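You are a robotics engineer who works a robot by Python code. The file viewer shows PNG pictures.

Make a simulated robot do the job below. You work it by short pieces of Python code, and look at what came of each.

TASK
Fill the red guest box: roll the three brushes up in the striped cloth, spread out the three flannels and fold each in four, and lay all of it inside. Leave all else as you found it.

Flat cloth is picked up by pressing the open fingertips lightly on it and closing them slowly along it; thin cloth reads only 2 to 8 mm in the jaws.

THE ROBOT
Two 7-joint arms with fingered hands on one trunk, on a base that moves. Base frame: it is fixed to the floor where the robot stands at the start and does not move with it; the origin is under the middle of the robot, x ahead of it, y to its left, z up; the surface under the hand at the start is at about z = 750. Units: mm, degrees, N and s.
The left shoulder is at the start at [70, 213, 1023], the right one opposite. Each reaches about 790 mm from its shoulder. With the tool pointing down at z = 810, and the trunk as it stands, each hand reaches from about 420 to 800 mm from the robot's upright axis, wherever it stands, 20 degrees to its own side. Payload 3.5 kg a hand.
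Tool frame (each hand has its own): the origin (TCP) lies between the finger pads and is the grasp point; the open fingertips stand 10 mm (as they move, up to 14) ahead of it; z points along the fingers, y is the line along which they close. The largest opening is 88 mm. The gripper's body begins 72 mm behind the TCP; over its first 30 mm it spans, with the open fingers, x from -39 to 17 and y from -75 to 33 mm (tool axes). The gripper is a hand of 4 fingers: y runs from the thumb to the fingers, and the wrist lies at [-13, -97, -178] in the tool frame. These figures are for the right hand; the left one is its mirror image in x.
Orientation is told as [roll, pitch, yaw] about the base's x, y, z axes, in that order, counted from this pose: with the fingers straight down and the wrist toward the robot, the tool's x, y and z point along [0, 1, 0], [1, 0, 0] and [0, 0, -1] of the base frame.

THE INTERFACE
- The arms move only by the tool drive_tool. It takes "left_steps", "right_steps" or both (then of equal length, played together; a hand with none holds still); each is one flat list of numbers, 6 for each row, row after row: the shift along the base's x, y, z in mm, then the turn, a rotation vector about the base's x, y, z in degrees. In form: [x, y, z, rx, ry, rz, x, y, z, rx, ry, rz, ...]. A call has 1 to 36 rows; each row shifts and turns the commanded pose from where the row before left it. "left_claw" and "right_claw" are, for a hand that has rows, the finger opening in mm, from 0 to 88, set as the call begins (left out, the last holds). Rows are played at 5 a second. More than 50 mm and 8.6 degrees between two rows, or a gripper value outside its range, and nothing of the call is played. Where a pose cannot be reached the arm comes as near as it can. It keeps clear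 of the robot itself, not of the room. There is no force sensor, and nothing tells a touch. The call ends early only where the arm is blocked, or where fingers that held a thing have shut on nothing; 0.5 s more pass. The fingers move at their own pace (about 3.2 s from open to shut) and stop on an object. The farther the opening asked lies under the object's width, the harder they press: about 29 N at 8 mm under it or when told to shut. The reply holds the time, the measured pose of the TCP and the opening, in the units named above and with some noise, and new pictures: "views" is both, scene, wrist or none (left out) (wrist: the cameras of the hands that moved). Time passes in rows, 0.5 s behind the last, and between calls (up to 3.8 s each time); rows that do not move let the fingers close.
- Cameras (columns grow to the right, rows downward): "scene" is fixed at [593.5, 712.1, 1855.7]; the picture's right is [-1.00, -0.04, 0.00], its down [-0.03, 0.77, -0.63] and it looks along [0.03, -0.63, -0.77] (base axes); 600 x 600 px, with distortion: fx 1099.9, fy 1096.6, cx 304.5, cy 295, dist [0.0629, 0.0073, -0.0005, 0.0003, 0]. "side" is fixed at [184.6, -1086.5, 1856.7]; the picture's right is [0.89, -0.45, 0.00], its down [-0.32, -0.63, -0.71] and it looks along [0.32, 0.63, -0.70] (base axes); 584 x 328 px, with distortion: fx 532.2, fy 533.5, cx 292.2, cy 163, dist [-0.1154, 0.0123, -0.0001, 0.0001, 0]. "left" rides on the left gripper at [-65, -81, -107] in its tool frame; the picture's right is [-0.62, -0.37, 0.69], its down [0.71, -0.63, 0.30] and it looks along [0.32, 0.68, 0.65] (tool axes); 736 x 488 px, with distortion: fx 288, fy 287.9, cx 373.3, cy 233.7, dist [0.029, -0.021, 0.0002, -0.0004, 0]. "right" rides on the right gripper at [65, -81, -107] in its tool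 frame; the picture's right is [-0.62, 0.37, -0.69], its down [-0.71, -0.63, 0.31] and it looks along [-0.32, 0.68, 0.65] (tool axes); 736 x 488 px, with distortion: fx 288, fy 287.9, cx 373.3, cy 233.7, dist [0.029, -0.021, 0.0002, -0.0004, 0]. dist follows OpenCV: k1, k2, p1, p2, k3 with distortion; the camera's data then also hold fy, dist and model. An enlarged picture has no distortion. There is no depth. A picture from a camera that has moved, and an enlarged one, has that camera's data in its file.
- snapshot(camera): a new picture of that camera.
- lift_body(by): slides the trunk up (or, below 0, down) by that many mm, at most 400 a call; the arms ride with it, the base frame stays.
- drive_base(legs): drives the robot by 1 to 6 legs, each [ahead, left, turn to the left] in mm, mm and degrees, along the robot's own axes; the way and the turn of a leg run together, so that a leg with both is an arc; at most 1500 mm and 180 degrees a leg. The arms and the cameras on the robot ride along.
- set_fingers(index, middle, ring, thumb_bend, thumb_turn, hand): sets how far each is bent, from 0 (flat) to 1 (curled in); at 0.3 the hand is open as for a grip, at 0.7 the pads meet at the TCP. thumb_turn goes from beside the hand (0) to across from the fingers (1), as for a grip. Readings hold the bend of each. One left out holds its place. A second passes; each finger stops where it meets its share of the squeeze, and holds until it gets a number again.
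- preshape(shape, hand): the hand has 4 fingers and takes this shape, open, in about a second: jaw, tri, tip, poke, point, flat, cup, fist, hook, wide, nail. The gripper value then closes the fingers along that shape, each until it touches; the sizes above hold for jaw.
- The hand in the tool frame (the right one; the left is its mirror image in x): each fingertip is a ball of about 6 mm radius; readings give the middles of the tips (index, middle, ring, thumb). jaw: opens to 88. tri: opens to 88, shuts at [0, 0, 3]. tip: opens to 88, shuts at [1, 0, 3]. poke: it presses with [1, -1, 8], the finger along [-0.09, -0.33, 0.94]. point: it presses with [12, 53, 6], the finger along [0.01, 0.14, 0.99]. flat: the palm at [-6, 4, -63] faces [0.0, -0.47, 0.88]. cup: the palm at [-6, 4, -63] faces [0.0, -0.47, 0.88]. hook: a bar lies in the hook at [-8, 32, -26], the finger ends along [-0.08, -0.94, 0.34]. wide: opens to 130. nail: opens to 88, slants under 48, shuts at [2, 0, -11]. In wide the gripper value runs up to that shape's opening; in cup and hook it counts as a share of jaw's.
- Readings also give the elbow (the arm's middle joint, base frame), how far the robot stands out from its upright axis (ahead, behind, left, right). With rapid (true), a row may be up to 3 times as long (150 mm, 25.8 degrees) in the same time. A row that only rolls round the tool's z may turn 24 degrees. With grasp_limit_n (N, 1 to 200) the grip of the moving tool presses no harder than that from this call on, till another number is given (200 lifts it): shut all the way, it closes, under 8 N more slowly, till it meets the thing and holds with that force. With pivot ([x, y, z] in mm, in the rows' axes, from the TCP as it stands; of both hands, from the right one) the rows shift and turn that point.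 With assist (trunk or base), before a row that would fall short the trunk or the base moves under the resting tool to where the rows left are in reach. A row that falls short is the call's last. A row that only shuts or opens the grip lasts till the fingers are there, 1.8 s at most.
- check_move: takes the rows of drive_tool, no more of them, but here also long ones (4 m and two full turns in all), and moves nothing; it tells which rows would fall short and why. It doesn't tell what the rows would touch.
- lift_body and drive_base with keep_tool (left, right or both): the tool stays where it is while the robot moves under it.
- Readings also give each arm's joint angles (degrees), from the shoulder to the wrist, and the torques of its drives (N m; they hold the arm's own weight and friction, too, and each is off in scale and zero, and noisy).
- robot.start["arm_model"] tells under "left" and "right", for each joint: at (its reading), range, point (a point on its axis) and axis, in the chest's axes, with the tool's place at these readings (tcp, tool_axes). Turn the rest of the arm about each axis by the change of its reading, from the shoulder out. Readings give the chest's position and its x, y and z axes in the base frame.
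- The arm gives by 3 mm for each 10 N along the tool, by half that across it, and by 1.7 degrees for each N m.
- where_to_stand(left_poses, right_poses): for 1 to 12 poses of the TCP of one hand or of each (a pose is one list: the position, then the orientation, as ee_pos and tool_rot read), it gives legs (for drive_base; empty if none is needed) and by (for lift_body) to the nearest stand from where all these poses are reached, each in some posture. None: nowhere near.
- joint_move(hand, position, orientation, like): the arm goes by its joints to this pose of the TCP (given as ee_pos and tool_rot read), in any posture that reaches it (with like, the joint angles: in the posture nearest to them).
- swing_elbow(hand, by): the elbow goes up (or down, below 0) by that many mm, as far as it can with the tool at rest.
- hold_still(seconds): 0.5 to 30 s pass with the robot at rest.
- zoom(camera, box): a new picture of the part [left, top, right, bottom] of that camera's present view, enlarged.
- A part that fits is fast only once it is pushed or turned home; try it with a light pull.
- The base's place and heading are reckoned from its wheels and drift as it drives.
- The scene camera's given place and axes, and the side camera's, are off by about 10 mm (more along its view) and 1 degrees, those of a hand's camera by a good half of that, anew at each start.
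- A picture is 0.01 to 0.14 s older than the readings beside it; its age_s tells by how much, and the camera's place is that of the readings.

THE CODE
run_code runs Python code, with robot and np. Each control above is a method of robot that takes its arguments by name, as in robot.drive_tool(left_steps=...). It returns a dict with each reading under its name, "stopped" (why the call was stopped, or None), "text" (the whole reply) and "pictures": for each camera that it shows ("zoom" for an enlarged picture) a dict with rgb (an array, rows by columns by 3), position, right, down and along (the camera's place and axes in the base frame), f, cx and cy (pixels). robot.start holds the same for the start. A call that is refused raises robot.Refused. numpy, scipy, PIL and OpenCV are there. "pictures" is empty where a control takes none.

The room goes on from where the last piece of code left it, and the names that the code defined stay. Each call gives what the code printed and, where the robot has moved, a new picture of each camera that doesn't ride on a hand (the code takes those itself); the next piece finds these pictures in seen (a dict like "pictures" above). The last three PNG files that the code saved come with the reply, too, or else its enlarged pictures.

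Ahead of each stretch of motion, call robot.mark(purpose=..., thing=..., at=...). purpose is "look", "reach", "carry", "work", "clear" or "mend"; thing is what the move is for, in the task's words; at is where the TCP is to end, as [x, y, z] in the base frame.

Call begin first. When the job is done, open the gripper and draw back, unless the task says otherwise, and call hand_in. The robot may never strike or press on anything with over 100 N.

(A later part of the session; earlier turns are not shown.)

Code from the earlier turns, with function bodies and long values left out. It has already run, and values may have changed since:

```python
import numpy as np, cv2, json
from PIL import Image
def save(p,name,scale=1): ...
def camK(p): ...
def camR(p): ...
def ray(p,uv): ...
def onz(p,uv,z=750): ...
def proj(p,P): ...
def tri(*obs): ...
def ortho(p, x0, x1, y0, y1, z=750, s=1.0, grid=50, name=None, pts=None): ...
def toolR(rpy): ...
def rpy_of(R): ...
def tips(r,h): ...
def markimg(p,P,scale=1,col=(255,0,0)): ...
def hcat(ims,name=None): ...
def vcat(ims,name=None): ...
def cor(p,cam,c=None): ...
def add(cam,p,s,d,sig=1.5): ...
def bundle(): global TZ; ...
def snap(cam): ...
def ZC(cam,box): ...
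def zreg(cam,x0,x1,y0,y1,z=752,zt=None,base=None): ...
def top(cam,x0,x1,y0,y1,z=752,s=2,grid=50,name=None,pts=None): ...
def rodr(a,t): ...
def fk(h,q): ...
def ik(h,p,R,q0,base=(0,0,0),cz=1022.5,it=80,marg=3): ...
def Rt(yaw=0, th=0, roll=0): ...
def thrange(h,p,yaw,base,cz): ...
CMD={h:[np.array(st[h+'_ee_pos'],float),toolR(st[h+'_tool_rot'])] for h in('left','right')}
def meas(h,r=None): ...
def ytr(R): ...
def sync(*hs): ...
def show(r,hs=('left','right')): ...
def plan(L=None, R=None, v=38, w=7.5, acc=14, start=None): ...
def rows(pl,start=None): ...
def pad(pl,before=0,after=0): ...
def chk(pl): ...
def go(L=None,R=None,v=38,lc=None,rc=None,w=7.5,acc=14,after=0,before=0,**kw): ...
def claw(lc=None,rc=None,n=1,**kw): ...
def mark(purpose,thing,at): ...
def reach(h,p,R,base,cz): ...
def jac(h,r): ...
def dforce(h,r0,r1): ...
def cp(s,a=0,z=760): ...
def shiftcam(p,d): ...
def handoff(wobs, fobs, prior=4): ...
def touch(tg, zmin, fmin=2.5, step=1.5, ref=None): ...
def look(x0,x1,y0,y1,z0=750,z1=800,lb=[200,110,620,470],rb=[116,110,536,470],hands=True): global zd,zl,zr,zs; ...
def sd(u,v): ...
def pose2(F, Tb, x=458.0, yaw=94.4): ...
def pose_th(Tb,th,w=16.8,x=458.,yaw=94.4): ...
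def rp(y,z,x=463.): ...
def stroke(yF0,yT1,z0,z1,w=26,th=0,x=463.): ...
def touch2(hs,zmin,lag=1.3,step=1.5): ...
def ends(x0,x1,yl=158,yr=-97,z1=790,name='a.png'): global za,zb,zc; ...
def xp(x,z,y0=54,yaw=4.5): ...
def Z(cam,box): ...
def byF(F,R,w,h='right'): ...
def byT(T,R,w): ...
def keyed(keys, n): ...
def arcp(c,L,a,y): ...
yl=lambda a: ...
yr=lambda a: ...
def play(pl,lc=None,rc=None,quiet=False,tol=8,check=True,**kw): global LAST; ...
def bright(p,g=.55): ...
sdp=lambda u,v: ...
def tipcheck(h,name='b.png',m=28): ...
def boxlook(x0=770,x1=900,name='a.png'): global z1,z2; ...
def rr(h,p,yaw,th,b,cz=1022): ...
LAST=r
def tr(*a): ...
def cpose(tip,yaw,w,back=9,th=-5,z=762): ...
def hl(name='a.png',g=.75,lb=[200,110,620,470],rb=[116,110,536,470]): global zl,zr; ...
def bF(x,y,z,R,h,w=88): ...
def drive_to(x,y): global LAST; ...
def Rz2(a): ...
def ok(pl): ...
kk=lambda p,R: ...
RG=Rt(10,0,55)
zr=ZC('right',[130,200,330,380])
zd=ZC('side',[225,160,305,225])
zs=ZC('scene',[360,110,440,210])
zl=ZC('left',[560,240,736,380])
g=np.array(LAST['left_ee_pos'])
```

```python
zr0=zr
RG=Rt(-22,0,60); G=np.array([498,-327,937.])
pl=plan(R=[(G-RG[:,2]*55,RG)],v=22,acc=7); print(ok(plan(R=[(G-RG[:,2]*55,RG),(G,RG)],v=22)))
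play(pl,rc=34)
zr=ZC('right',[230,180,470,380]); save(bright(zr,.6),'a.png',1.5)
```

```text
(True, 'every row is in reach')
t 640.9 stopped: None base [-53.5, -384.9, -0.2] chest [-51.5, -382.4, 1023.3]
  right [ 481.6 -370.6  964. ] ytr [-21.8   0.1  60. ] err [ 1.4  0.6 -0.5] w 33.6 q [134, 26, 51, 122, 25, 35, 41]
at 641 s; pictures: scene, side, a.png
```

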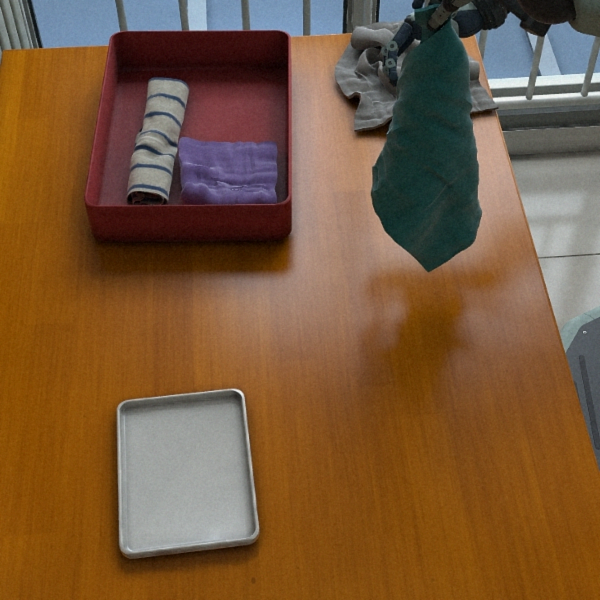

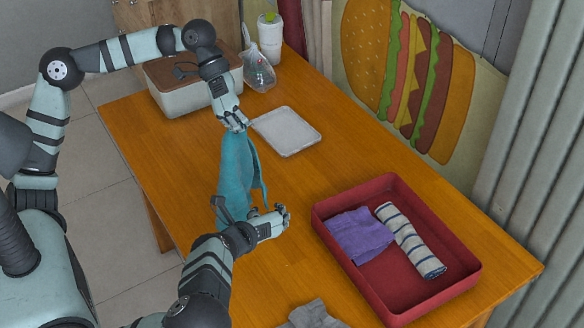

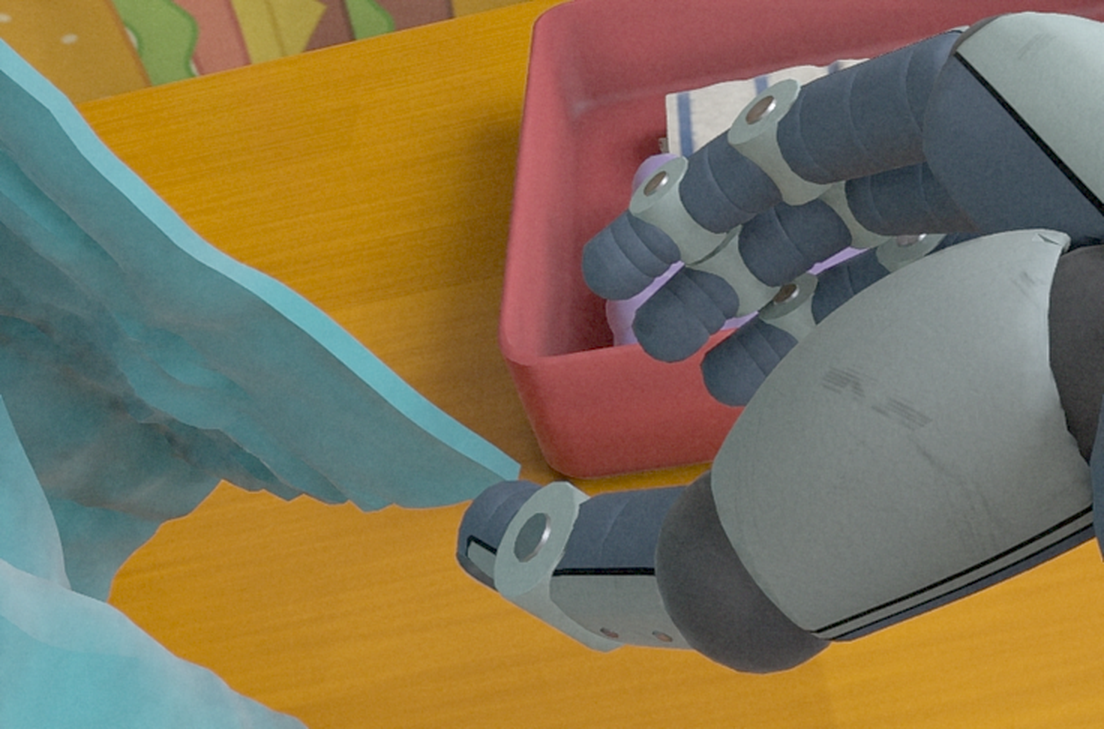

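```python
A=tr((zr0,(361,328)),(zr,np.array([521,470])/1.5)); print('A',A)
print('edge kink',tr((zr0,(213,143)),(zr,np.array([235,262])/1.5)))
print('bottom pts',tr((zr0,(343,260)),(zr,np.array([365,511])/1.5)))
```

```text
A (array([ 491.9, -351.3,  935.6]), [0.1, 0.1])
edge kink (array([ 498.4, -319.6,  983. ]), [1.7, 1.7])
bottom pts (array([ 506.2, -311. ,  916.8]), [3.7, 3.7])
at 641 s; pictures: none, as the robot has not moved
```

```python
G=np.array([496.5,-332,941.]); RG=Rt(-19,0,62)
go(R=[(G,RG)],v=12,acc=6,quiet=True)
zr1=ZC('right',[230,180,470,380])
r=claw(rc=0,n=8,grasp_limit_n=12); print(r['right_fingertips'])
zr=ZC('right',[230,180,470,380]); hcat([bright(zr1,.6),bright(zr,.6)],'a.png')
```

```text
t 646.2 stopped: None base [-53.5, -384.8, -0.2] chest [-51.3, -382.2, 1023.3]
  right [ 497.6 -331.5  940.3] ytr [-19.1   0.1  61.8] err [ 1.1  0.5 -0.7] w 0.0 q [127, 20, 51, 115, 18, 37, 36]
[[4.0, 2.4, 5.0], [-8.7, 0.9, 5.5], [-23.2, -2.2, -0.2], [-0.1, -7.8, 4.5]]
at 647 s; pictures: scene, side, a.png
```

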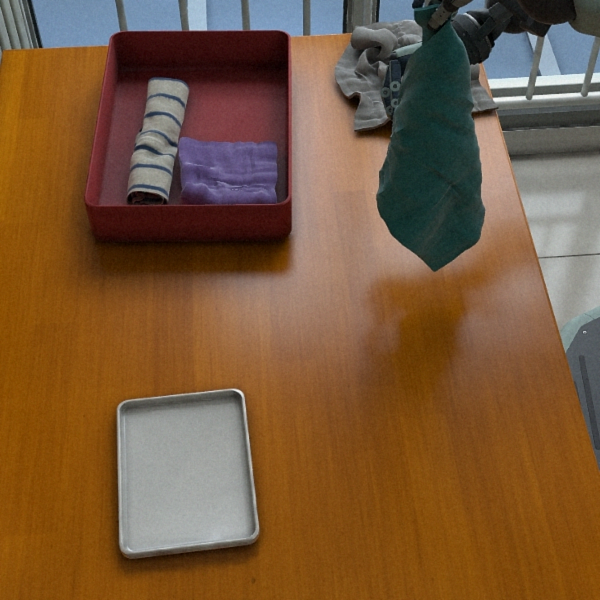

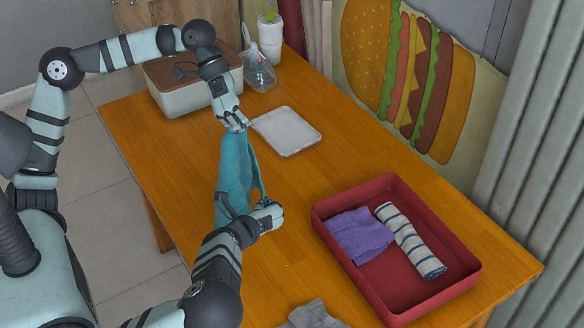

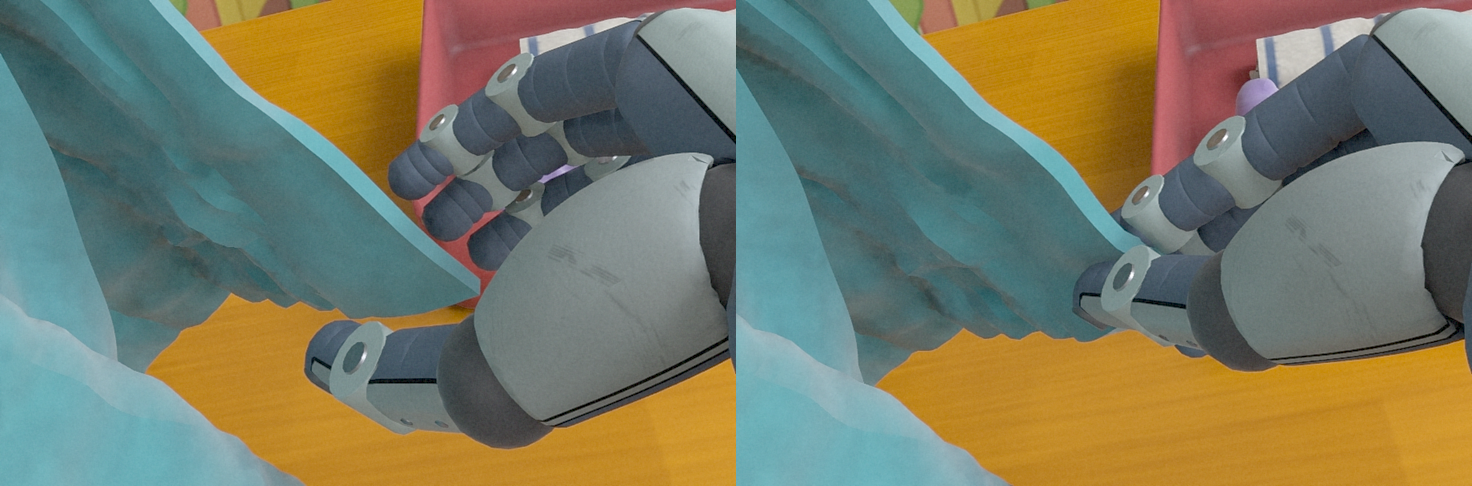

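```python
mark('work','teal flannel',[590,-443,1045])
pl=plan(L=[([490,-245,1115],Rt(-75,0,22)),([540,-222,1075],Rt(-30,0,16)),([590,-217,1045],Rt(0,0,12))],
        R=[([510,-385,965],Rt(-12,0,45)),([550,-430,1020],Rt(-4,0,20)),([590,-443,1050],Rt(0,0,0))],v=22,w=6.5,acc=6)
print(ok(pl)); play(pl)
print(LAST['left_fingertips'],LAST['right_fingertips'])
look(480,680,-500,-160,750,1060,lb=[150,0,736,488],rb=[0,0,586,488])
```

```text
(True, 'every row is in reach')
t 652.0 stopped: None base [-53.5, -384.8, -0.2] chest [-51.0, -382.6, 1023.5]
  left [ 592.1 -216.4 1044.6] ytr [-0.2  0.1 12.2] err [ 2.1  0.6 -0.4] w 0.0 q [145, -6, 13, 66, 27, -41, -16]
  right [ 591.9 -441.9 1049.4] ytr [0.  0.2 0. ] err [ 1.9  1.1 -0.6] w 0.0 q [141, -8, 27, 56, 35, -43, -11]
[[-9.2, 0.6, 3.3], [8.2, 0.7, 4.1], [22.6, -1.8, 0.0], [-0.8, -9.1, 3.6]] [[4.0, 2.4, 5.0], [-8.0, 1.0, 5.5], [-23.2, -2.2, -0.2], [-0.1, -7.8, 4.5]]
at 654 s; pictures: scene, side, a.png, b.png
```

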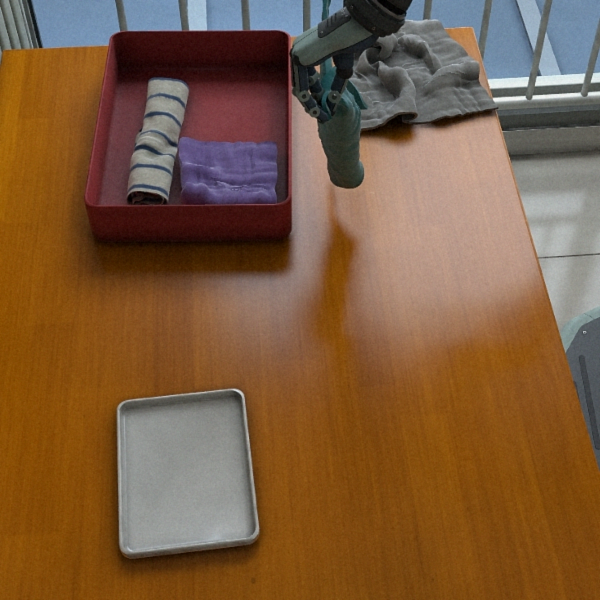

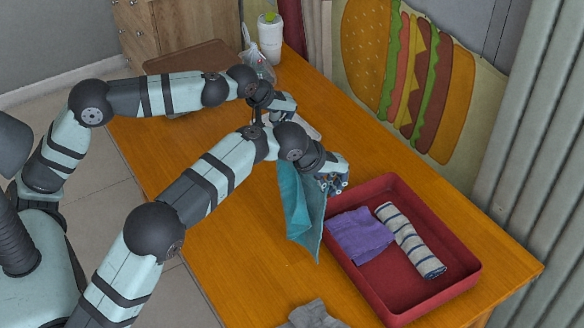

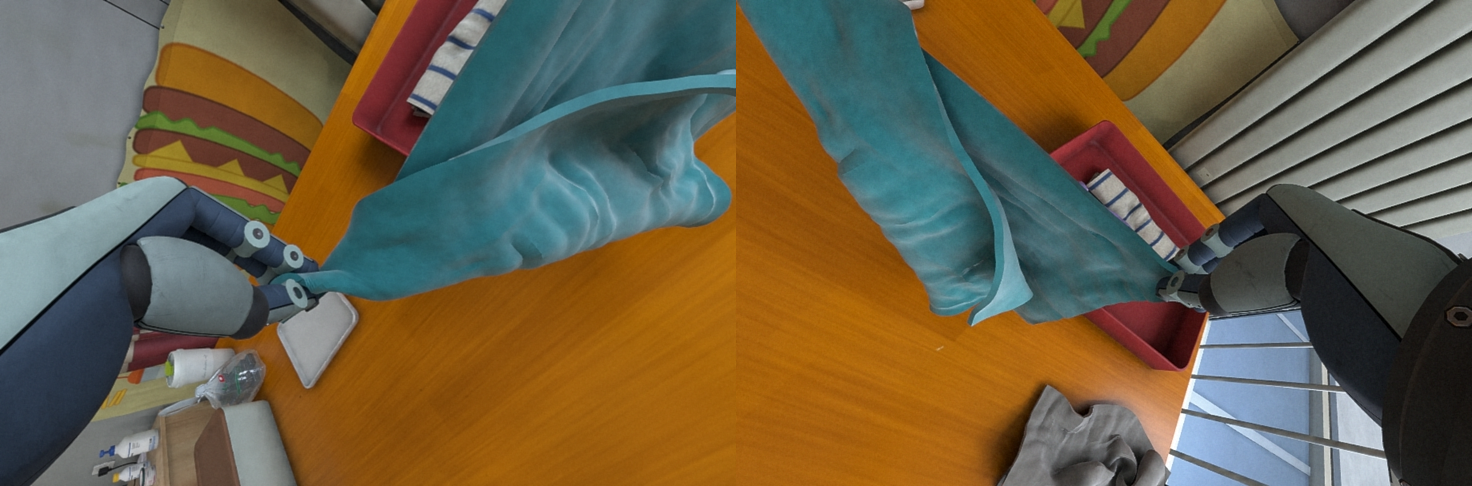

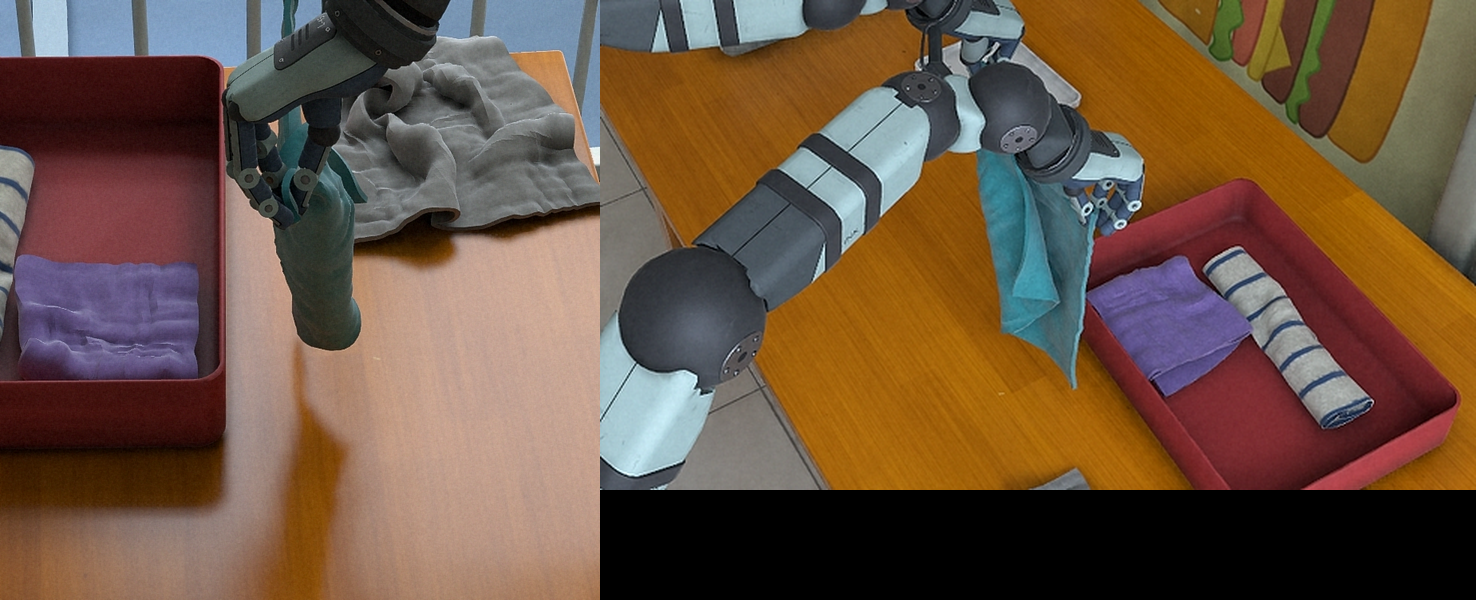

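```python
mark('work','teal flannel',[570,-447,1055])
dx=[-20,-62,-105,-112,-70,-25,-12,-20,-20]
dz=[3,8,14,16,12,8,6,6,6]
pL=CMD['left'][0].copy(); pR=CMD['right'][0].copy()
fr=[.12,.27,.42,.57,.72,.86,1,1,1]
L=[(pL+[a,4*f,b],Rt(-45*f,0,12+16*f)) for a,b,f in zip(dx,dz,fr)]
R=[(pR+[a,-4*f,b],Rt()) for a,b,f in zip(dx,dz,fr)]
pl={'left':L,'right':R}; print(ok(pl)); play(pl)
print(LAST['left_fingertips'],LAST['right_fingertips'])
look(480,680,-500,-160,750,1060,lb=[150,0,736,488],rb=[0,0,586,488])
```

```text
(True, 'every row is in reach')
t 655.8 stopped: None base [-53.5, -384.9, -0.2] chest [-50.8, -382.3, 1023.3]
  left [ 573.  -213.3 1050. ] ytr [-45.1  -0.1  28.2] err [ 3.  -0.3 -1. ] w 0.0 q [155, 7, 14, 85, 7, -26, -56]
  right [ 571.9 -445.2 1055.1] ytr [ 0.   0.1 -0.3] err [ 1.9  1.8 -0.9] w 0.0 q [145, -5, 31, 63, 38, -40, -11]
[[-10.5, 0.1, 2.7], [8.2, 0.7, 4.1], [22.6, -1.8, 0.0], [-0.8, -9.1, 3.6]] [[4.0, 2.4, 5.0], [-8.0, 1.0, 5.5], [-23.2, -2.2, -0.2], [-0.1, -7.8, 4.5]]
at 658 s; pictures: scene, side, a.png, b.png
```

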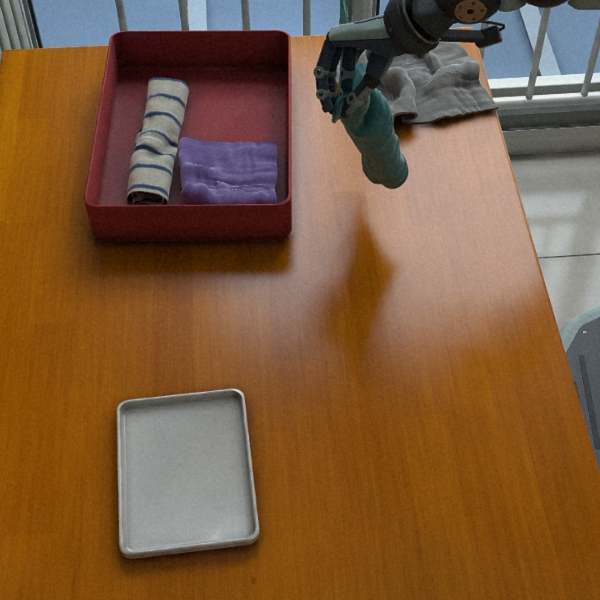

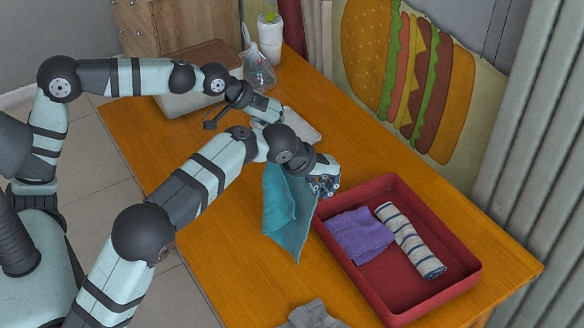

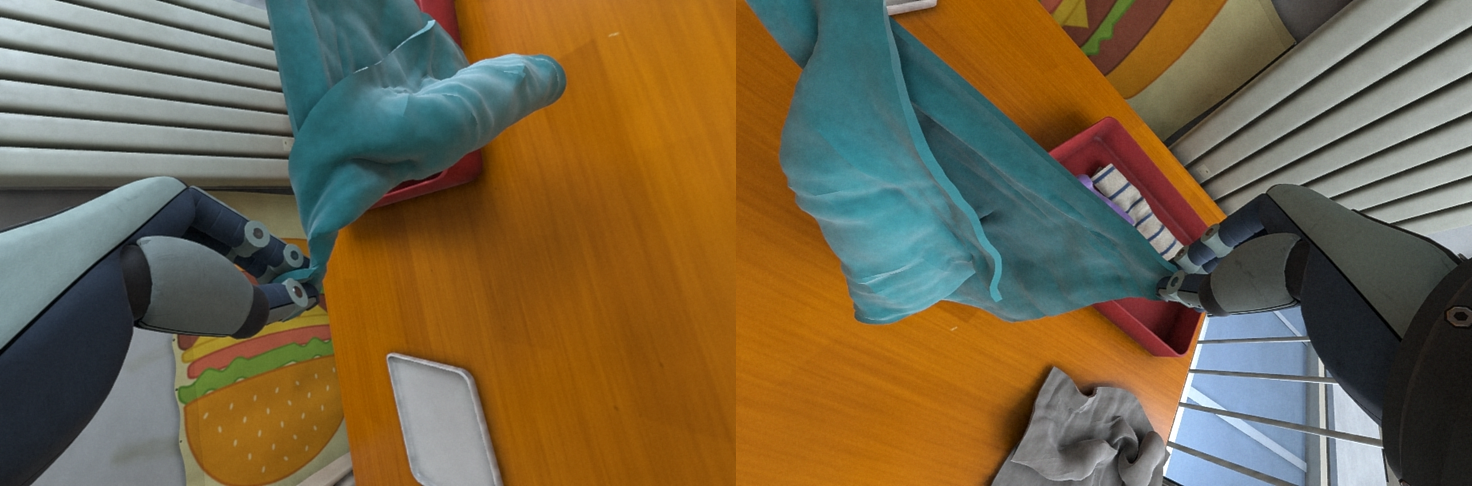

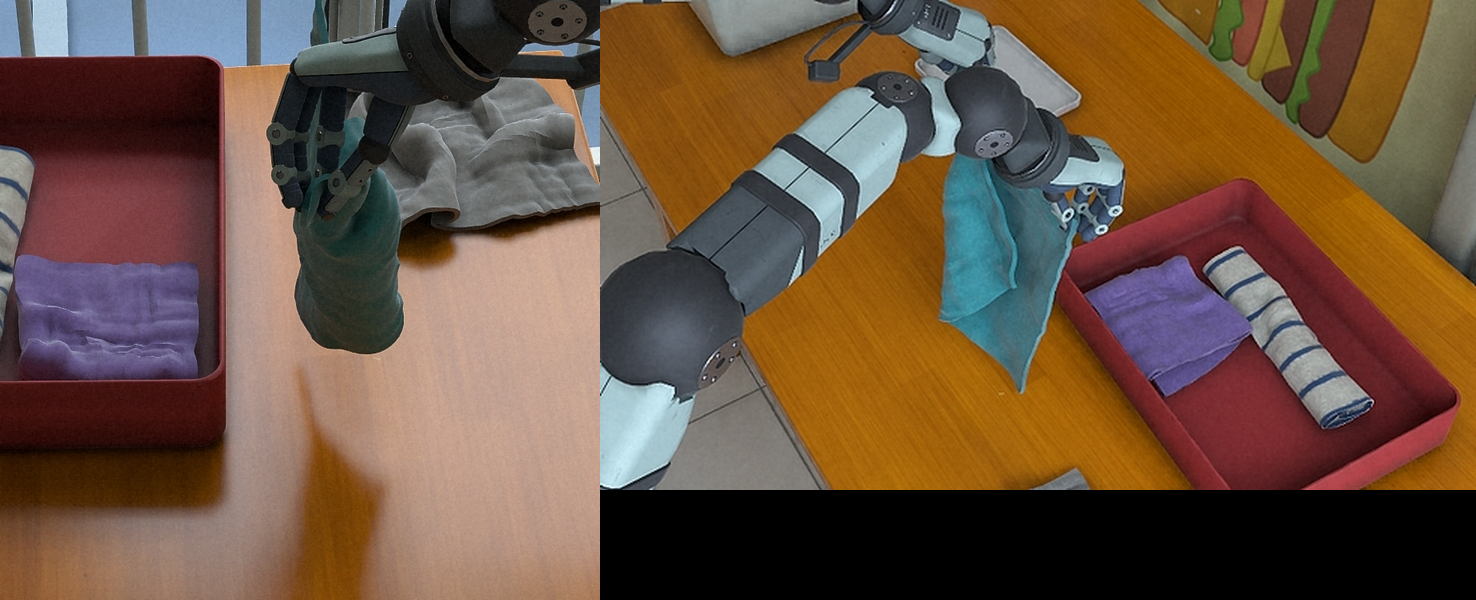

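```python
import inspect
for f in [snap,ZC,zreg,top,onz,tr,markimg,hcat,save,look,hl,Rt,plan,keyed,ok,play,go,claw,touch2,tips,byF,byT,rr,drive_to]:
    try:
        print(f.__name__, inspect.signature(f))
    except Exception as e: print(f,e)
print(CMD)
print(LAST['text'] if 'text' in LAST else LAST)
ps=snap('scene'); pd_=snap('side'); pl_=snap('left'); pr_=snap('right')
save(ps,'a.png',1.5); save(pd_,'b.png',2); 
hcat([pl_['rgb'],pr_['rgb']],'c.png')
```

```text
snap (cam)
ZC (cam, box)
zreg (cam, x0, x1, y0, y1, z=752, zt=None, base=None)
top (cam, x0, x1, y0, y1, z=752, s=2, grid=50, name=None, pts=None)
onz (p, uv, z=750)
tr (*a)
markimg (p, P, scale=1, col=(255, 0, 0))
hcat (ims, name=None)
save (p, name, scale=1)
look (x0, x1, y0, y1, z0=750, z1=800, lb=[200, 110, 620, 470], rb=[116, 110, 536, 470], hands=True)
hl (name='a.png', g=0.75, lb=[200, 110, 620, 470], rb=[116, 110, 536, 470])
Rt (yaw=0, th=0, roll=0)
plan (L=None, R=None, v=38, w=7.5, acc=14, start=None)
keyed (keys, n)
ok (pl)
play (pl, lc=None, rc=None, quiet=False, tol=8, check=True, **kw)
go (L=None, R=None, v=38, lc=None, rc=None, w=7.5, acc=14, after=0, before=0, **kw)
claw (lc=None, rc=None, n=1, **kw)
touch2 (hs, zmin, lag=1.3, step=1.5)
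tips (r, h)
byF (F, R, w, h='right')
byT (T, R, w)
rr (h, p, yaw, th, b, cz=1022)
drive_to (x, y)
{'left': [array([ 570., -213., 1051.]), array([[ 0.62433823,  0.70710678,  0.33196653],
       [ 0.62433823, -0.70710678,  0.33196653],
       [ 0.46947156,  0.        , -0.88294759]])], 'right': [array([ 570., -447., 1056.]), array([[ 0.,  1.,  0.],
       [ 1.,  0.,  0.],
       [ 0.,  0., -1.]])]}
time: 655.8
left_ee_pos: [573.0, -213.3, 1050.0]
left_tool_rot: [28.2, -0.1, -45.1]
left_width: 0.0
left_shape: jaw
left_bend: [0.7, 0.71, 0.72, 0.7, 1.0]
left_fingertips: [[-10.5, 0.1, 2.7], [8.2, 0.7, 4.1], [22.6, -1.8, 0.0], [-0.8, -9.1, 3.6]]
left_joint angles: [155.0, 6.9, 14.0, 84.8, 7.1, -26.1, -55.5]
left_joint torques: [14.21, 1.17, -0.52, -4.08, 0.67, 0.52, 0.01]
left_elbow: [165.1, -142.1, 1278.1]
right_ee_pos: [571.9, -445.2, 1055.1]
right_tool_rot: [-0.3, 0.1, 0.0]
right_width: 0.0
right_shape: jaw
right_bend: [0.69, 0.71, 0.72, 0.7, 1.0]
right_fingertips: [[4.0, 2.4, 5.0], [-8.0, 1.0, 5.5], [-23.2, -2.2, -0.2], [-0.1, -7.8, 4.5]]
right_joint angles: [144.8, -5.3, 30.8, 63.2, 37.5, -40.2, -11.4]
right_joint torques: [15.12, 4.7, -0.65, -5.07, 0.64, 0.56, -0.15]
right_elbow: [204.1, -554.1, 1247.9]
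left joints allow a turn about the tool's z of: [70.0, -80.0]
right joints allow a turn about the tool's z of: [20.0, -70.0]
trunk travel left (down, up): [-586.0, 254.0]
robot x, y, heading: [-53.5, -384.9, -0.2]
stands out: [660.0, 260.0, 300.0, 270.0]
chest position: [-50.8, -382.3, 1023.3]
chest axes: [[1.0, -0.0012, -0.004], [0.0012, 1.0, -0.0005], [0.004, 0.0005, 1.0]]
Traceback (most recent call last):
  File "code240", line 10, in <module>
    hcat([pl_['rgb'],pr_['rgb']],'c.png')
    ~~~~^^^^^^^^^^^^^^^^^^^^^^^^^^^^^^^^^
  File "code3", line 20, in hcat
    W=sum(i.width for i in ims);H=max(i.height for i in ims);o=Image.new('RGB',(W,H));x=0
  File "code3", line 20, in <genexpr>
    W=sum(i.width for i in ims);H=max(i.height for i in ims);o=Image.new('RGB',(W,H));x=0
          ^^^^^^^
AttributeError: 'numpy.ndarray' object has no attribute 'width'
at 663 s; pictures: a.png, b.png
```

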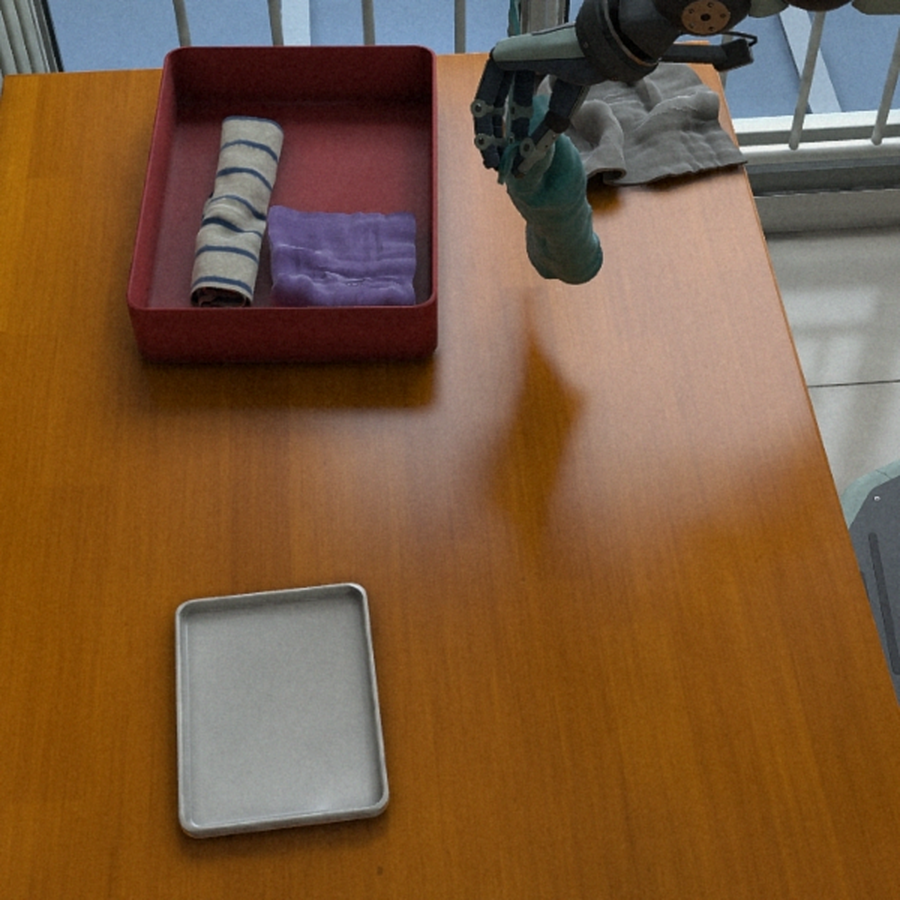

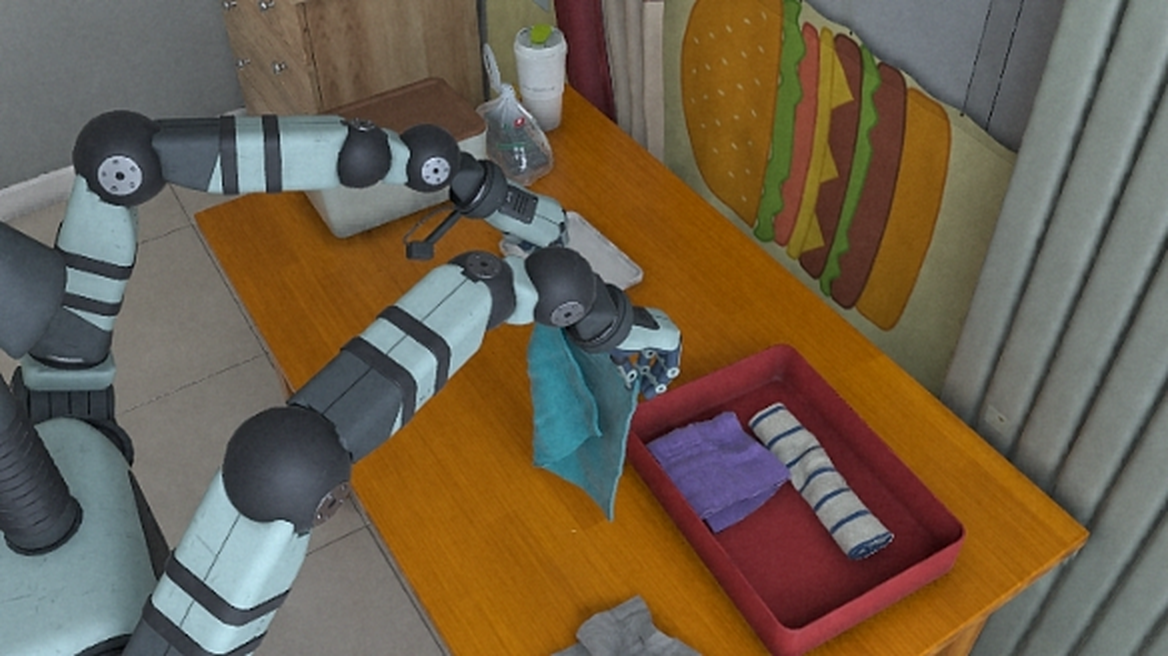

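```python
save(bright(pl_,0.75),'a.png',1.5); save(bright(pr_,0.75),'b.png',1.5)
z=ZC('side',[240,120,360,270]); save(z,'c.png',1)
print(z['rgb'].shape)
```

```text
(327, 584, 3)
at 663 s; pictures: a.png, b.png, c.png
```

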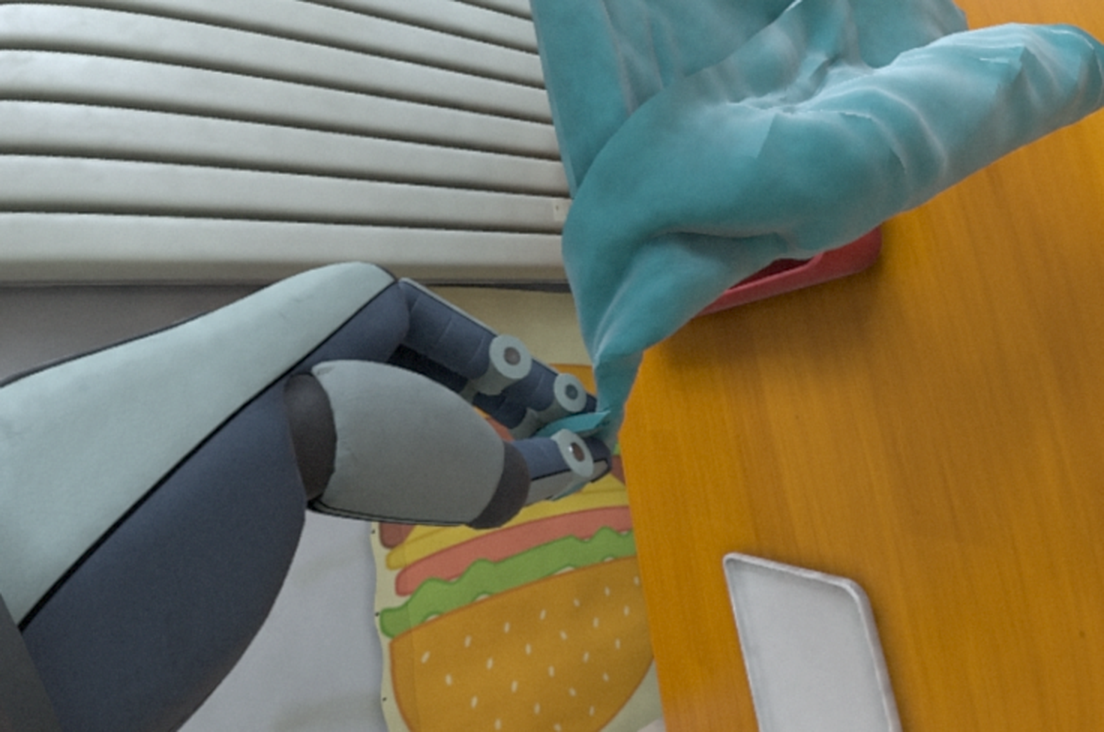

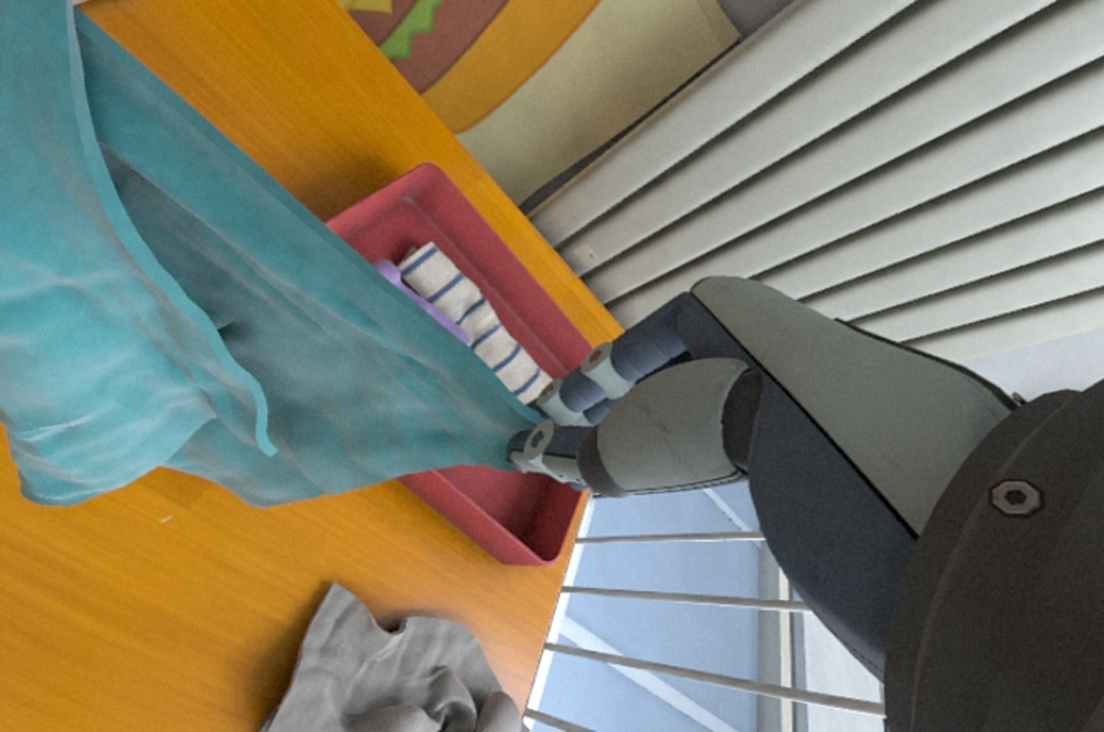

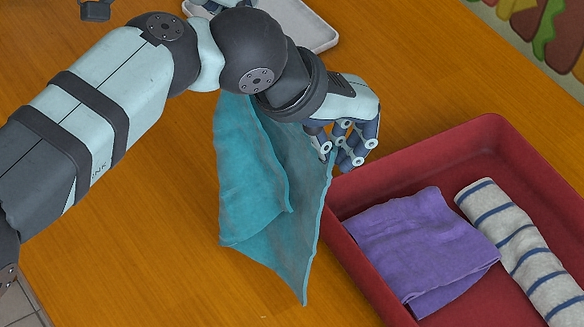

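```python
z1=ZC('left',[440,0,660,146]); z2=ZC('right',[40,130,260,330]); z3=ZC('side',[255,150,335,265])
save(bright(z1,0.8),'a.png',1.5); save(bright(z2,0.8),'b.png',1.5); save(bright(z3,0.7),'c.png',2)
print(tr((pr_,(180,301)),(z,(291,212))))
print(tr((pr_,(150,219)),(pl_,(527,70))))
print(tr((pr_,(178,337)),(z,(304,306))))
```

```text
(array([ 550.3, -395. ,  918. ]), [0.9, 0.9])
(array([ 572. , -341.5,  925.9]), [5.2, 5.2])
(array([ 552.3, -427.6,  790.5]), [1.5, 1.5])
at 663 s; pictures: a.png, b.png, c.png
```

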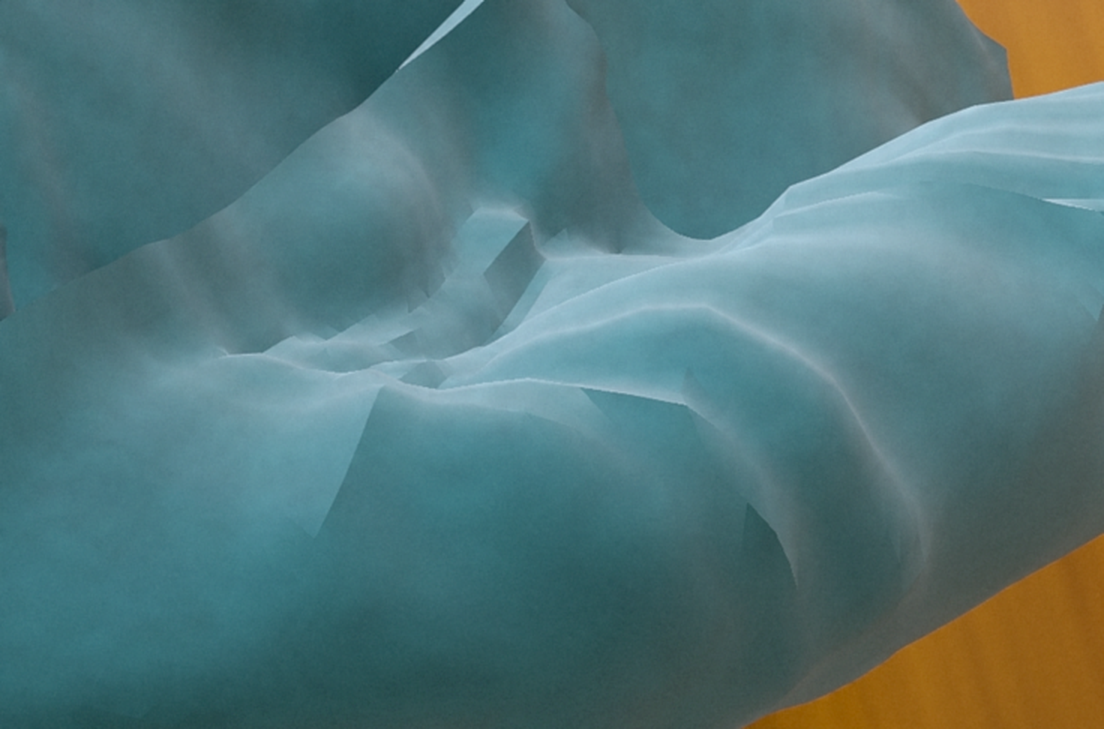

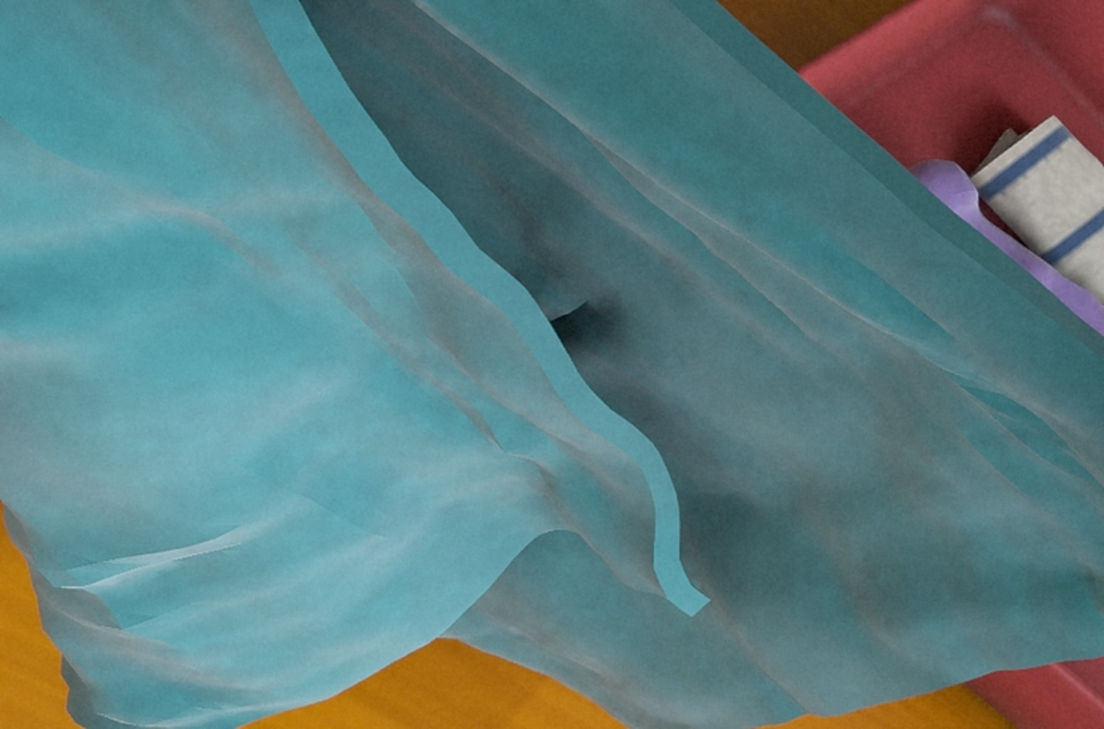

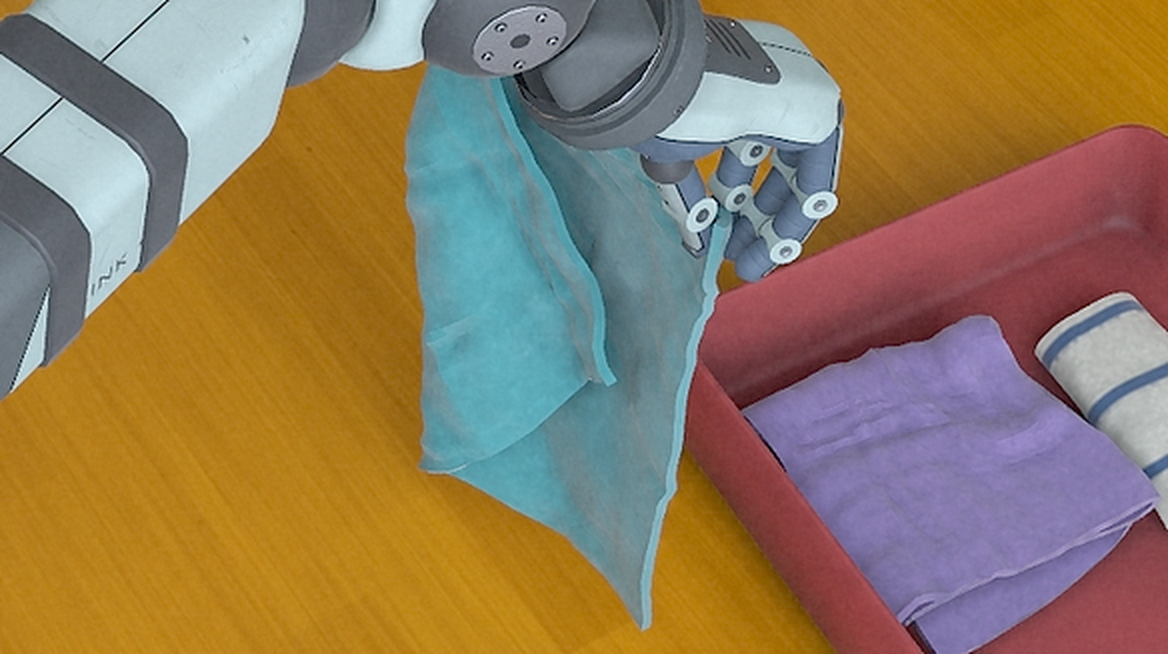

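```python
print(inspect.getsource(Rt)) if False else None
print(Rt(0,20,0)[:,2], Rt(0,0,60)[:,2])
for Lp,LR in [((540,-250,1160),(0,0,0)),((540,-250,1160),(0,15,0)),((540,-250,1160),(0,25,0)),((520,-250,1160),(0,0,15)),((560,-230,1150),(0,10,0))]:
    for Rp,RR in [((590,-340,950),(0,0,55))]:
        pl=plan(L=[(np.array(Lp,float),Rt(*LR))],R=[(np.array(Rp,float),Rt(*RR))],v=25)
        print(Lp,LR,Rp,RR,ok(pl))
```

```text
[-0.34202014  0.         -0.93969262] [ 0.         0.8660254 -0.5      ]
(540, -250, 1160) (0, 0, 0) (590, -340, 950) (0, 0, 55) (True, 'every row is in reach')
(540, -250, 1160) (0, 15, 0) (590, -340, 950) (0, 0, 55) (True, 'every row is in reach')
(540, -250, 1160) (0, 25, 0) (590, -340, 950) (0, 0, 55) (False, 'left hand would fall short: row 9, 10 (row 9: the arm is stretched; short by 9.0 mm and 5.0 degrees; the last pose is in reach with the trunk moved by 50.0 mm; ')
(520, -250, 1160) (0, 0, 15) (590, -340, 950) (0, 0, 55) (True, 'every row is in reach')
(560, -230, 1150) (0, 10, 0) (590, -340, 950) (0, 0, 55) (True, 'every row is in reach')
at 663 s; pictures: scene, side
```

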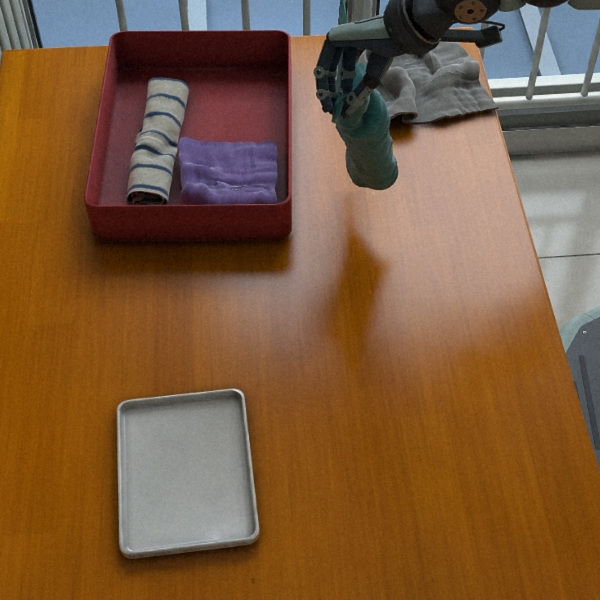

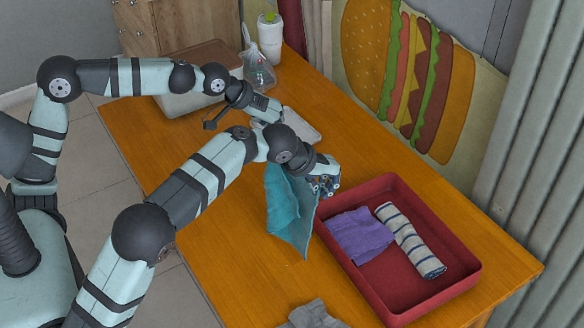

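```python
mark('mend','teal flannel: free its snagged corner',[525,-415,945])
pl=plan(L=[(np.array([540,-250,1160.]),Rt(0,-8,0))],R=[(np.array([585,-345,965.]),Rt(0,0,55))],v=24)
play(pl)
pl=plan(R=[(np.array([583,-347,962.]),Rt(0,0,55)),(np.array([530,-420,945.]),Rt(0,0,58))],v=16,acc=5)
print(ok(pl))
claw(rc=34,n=3,grasp_limit_n=200)
```

```text
t 665.8 stopped: None base [-53.5, -384.8, -0.2] chest [-51.3, -383.0, 1023.3]
  left [ 542.2 -250.2 1158.8] ytr [ 0.1 -7.8  0.2] err [ 2.2 -0.2 -1.2] w 0.0 q [160, 2, 23, 71, 30, -42, -12]
  right [ 586.8 -344.8  964.9] ytr [ 0.2  0.1 55.2] err [ 1.8  0.2 -0.1] w 0.0 q [119, 21, 53, 82, 6, -5, 8]
(True, 'every row is in reach')
t 667.9 stopped: None base [-53.5, -384.8, -0.2] chest [-51.2, -383.0, 1023.3]
  right [ 587.1 -345.   964.5] ytr [ 0.2  0.1 55.2] err [ 2.1  0.  -0.5] w 33.6 q [119, 21, 53, 82, 6, -5, 8]
at 668 s; pictures: scene, side
```

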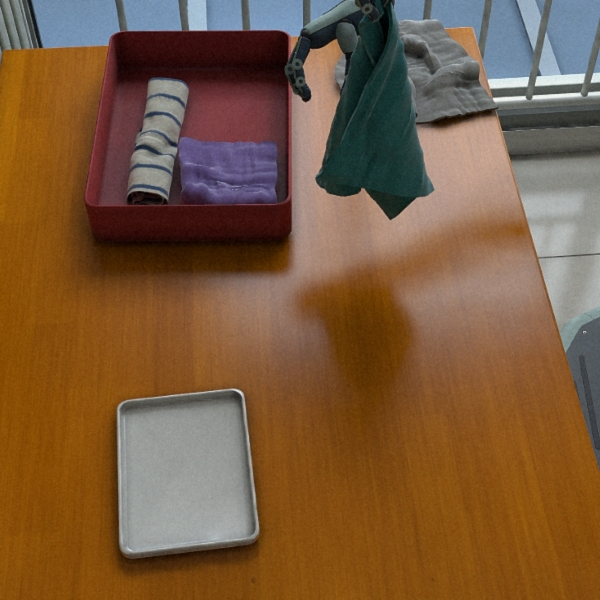

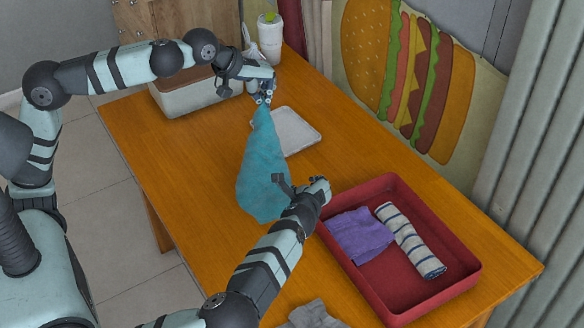

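```python
pl_=snap('left'); pr_=snap('right')
zs=ZC('scene',[270,0,490,230]); zd=ZC('side',[200,90,340,235])
save(bright(zs,0.6),'a.png',1.6); save(bright(zd,0.7),'b.png',2)
hcat([Image.fromarray(bright(pl_,0.75)['rgb']),Image.fromarray(bright(pr_,0.75)['rgb'])],'c.png')
```

```text
Traceback (most recent call last):
  File "code245", line 4, in <module>
    hcat([Image.fromarray(bright(pl_,0.75)['rgb']),Image.fromarray(bright(pr_,0.75)['rgb'])],'c.png')
                          ~~~~~~~~~~~~~~~~^^^^^^^
TypeError: 'Image' object is not subscriptable
at 673 s; pictures: a.png, b.png
```

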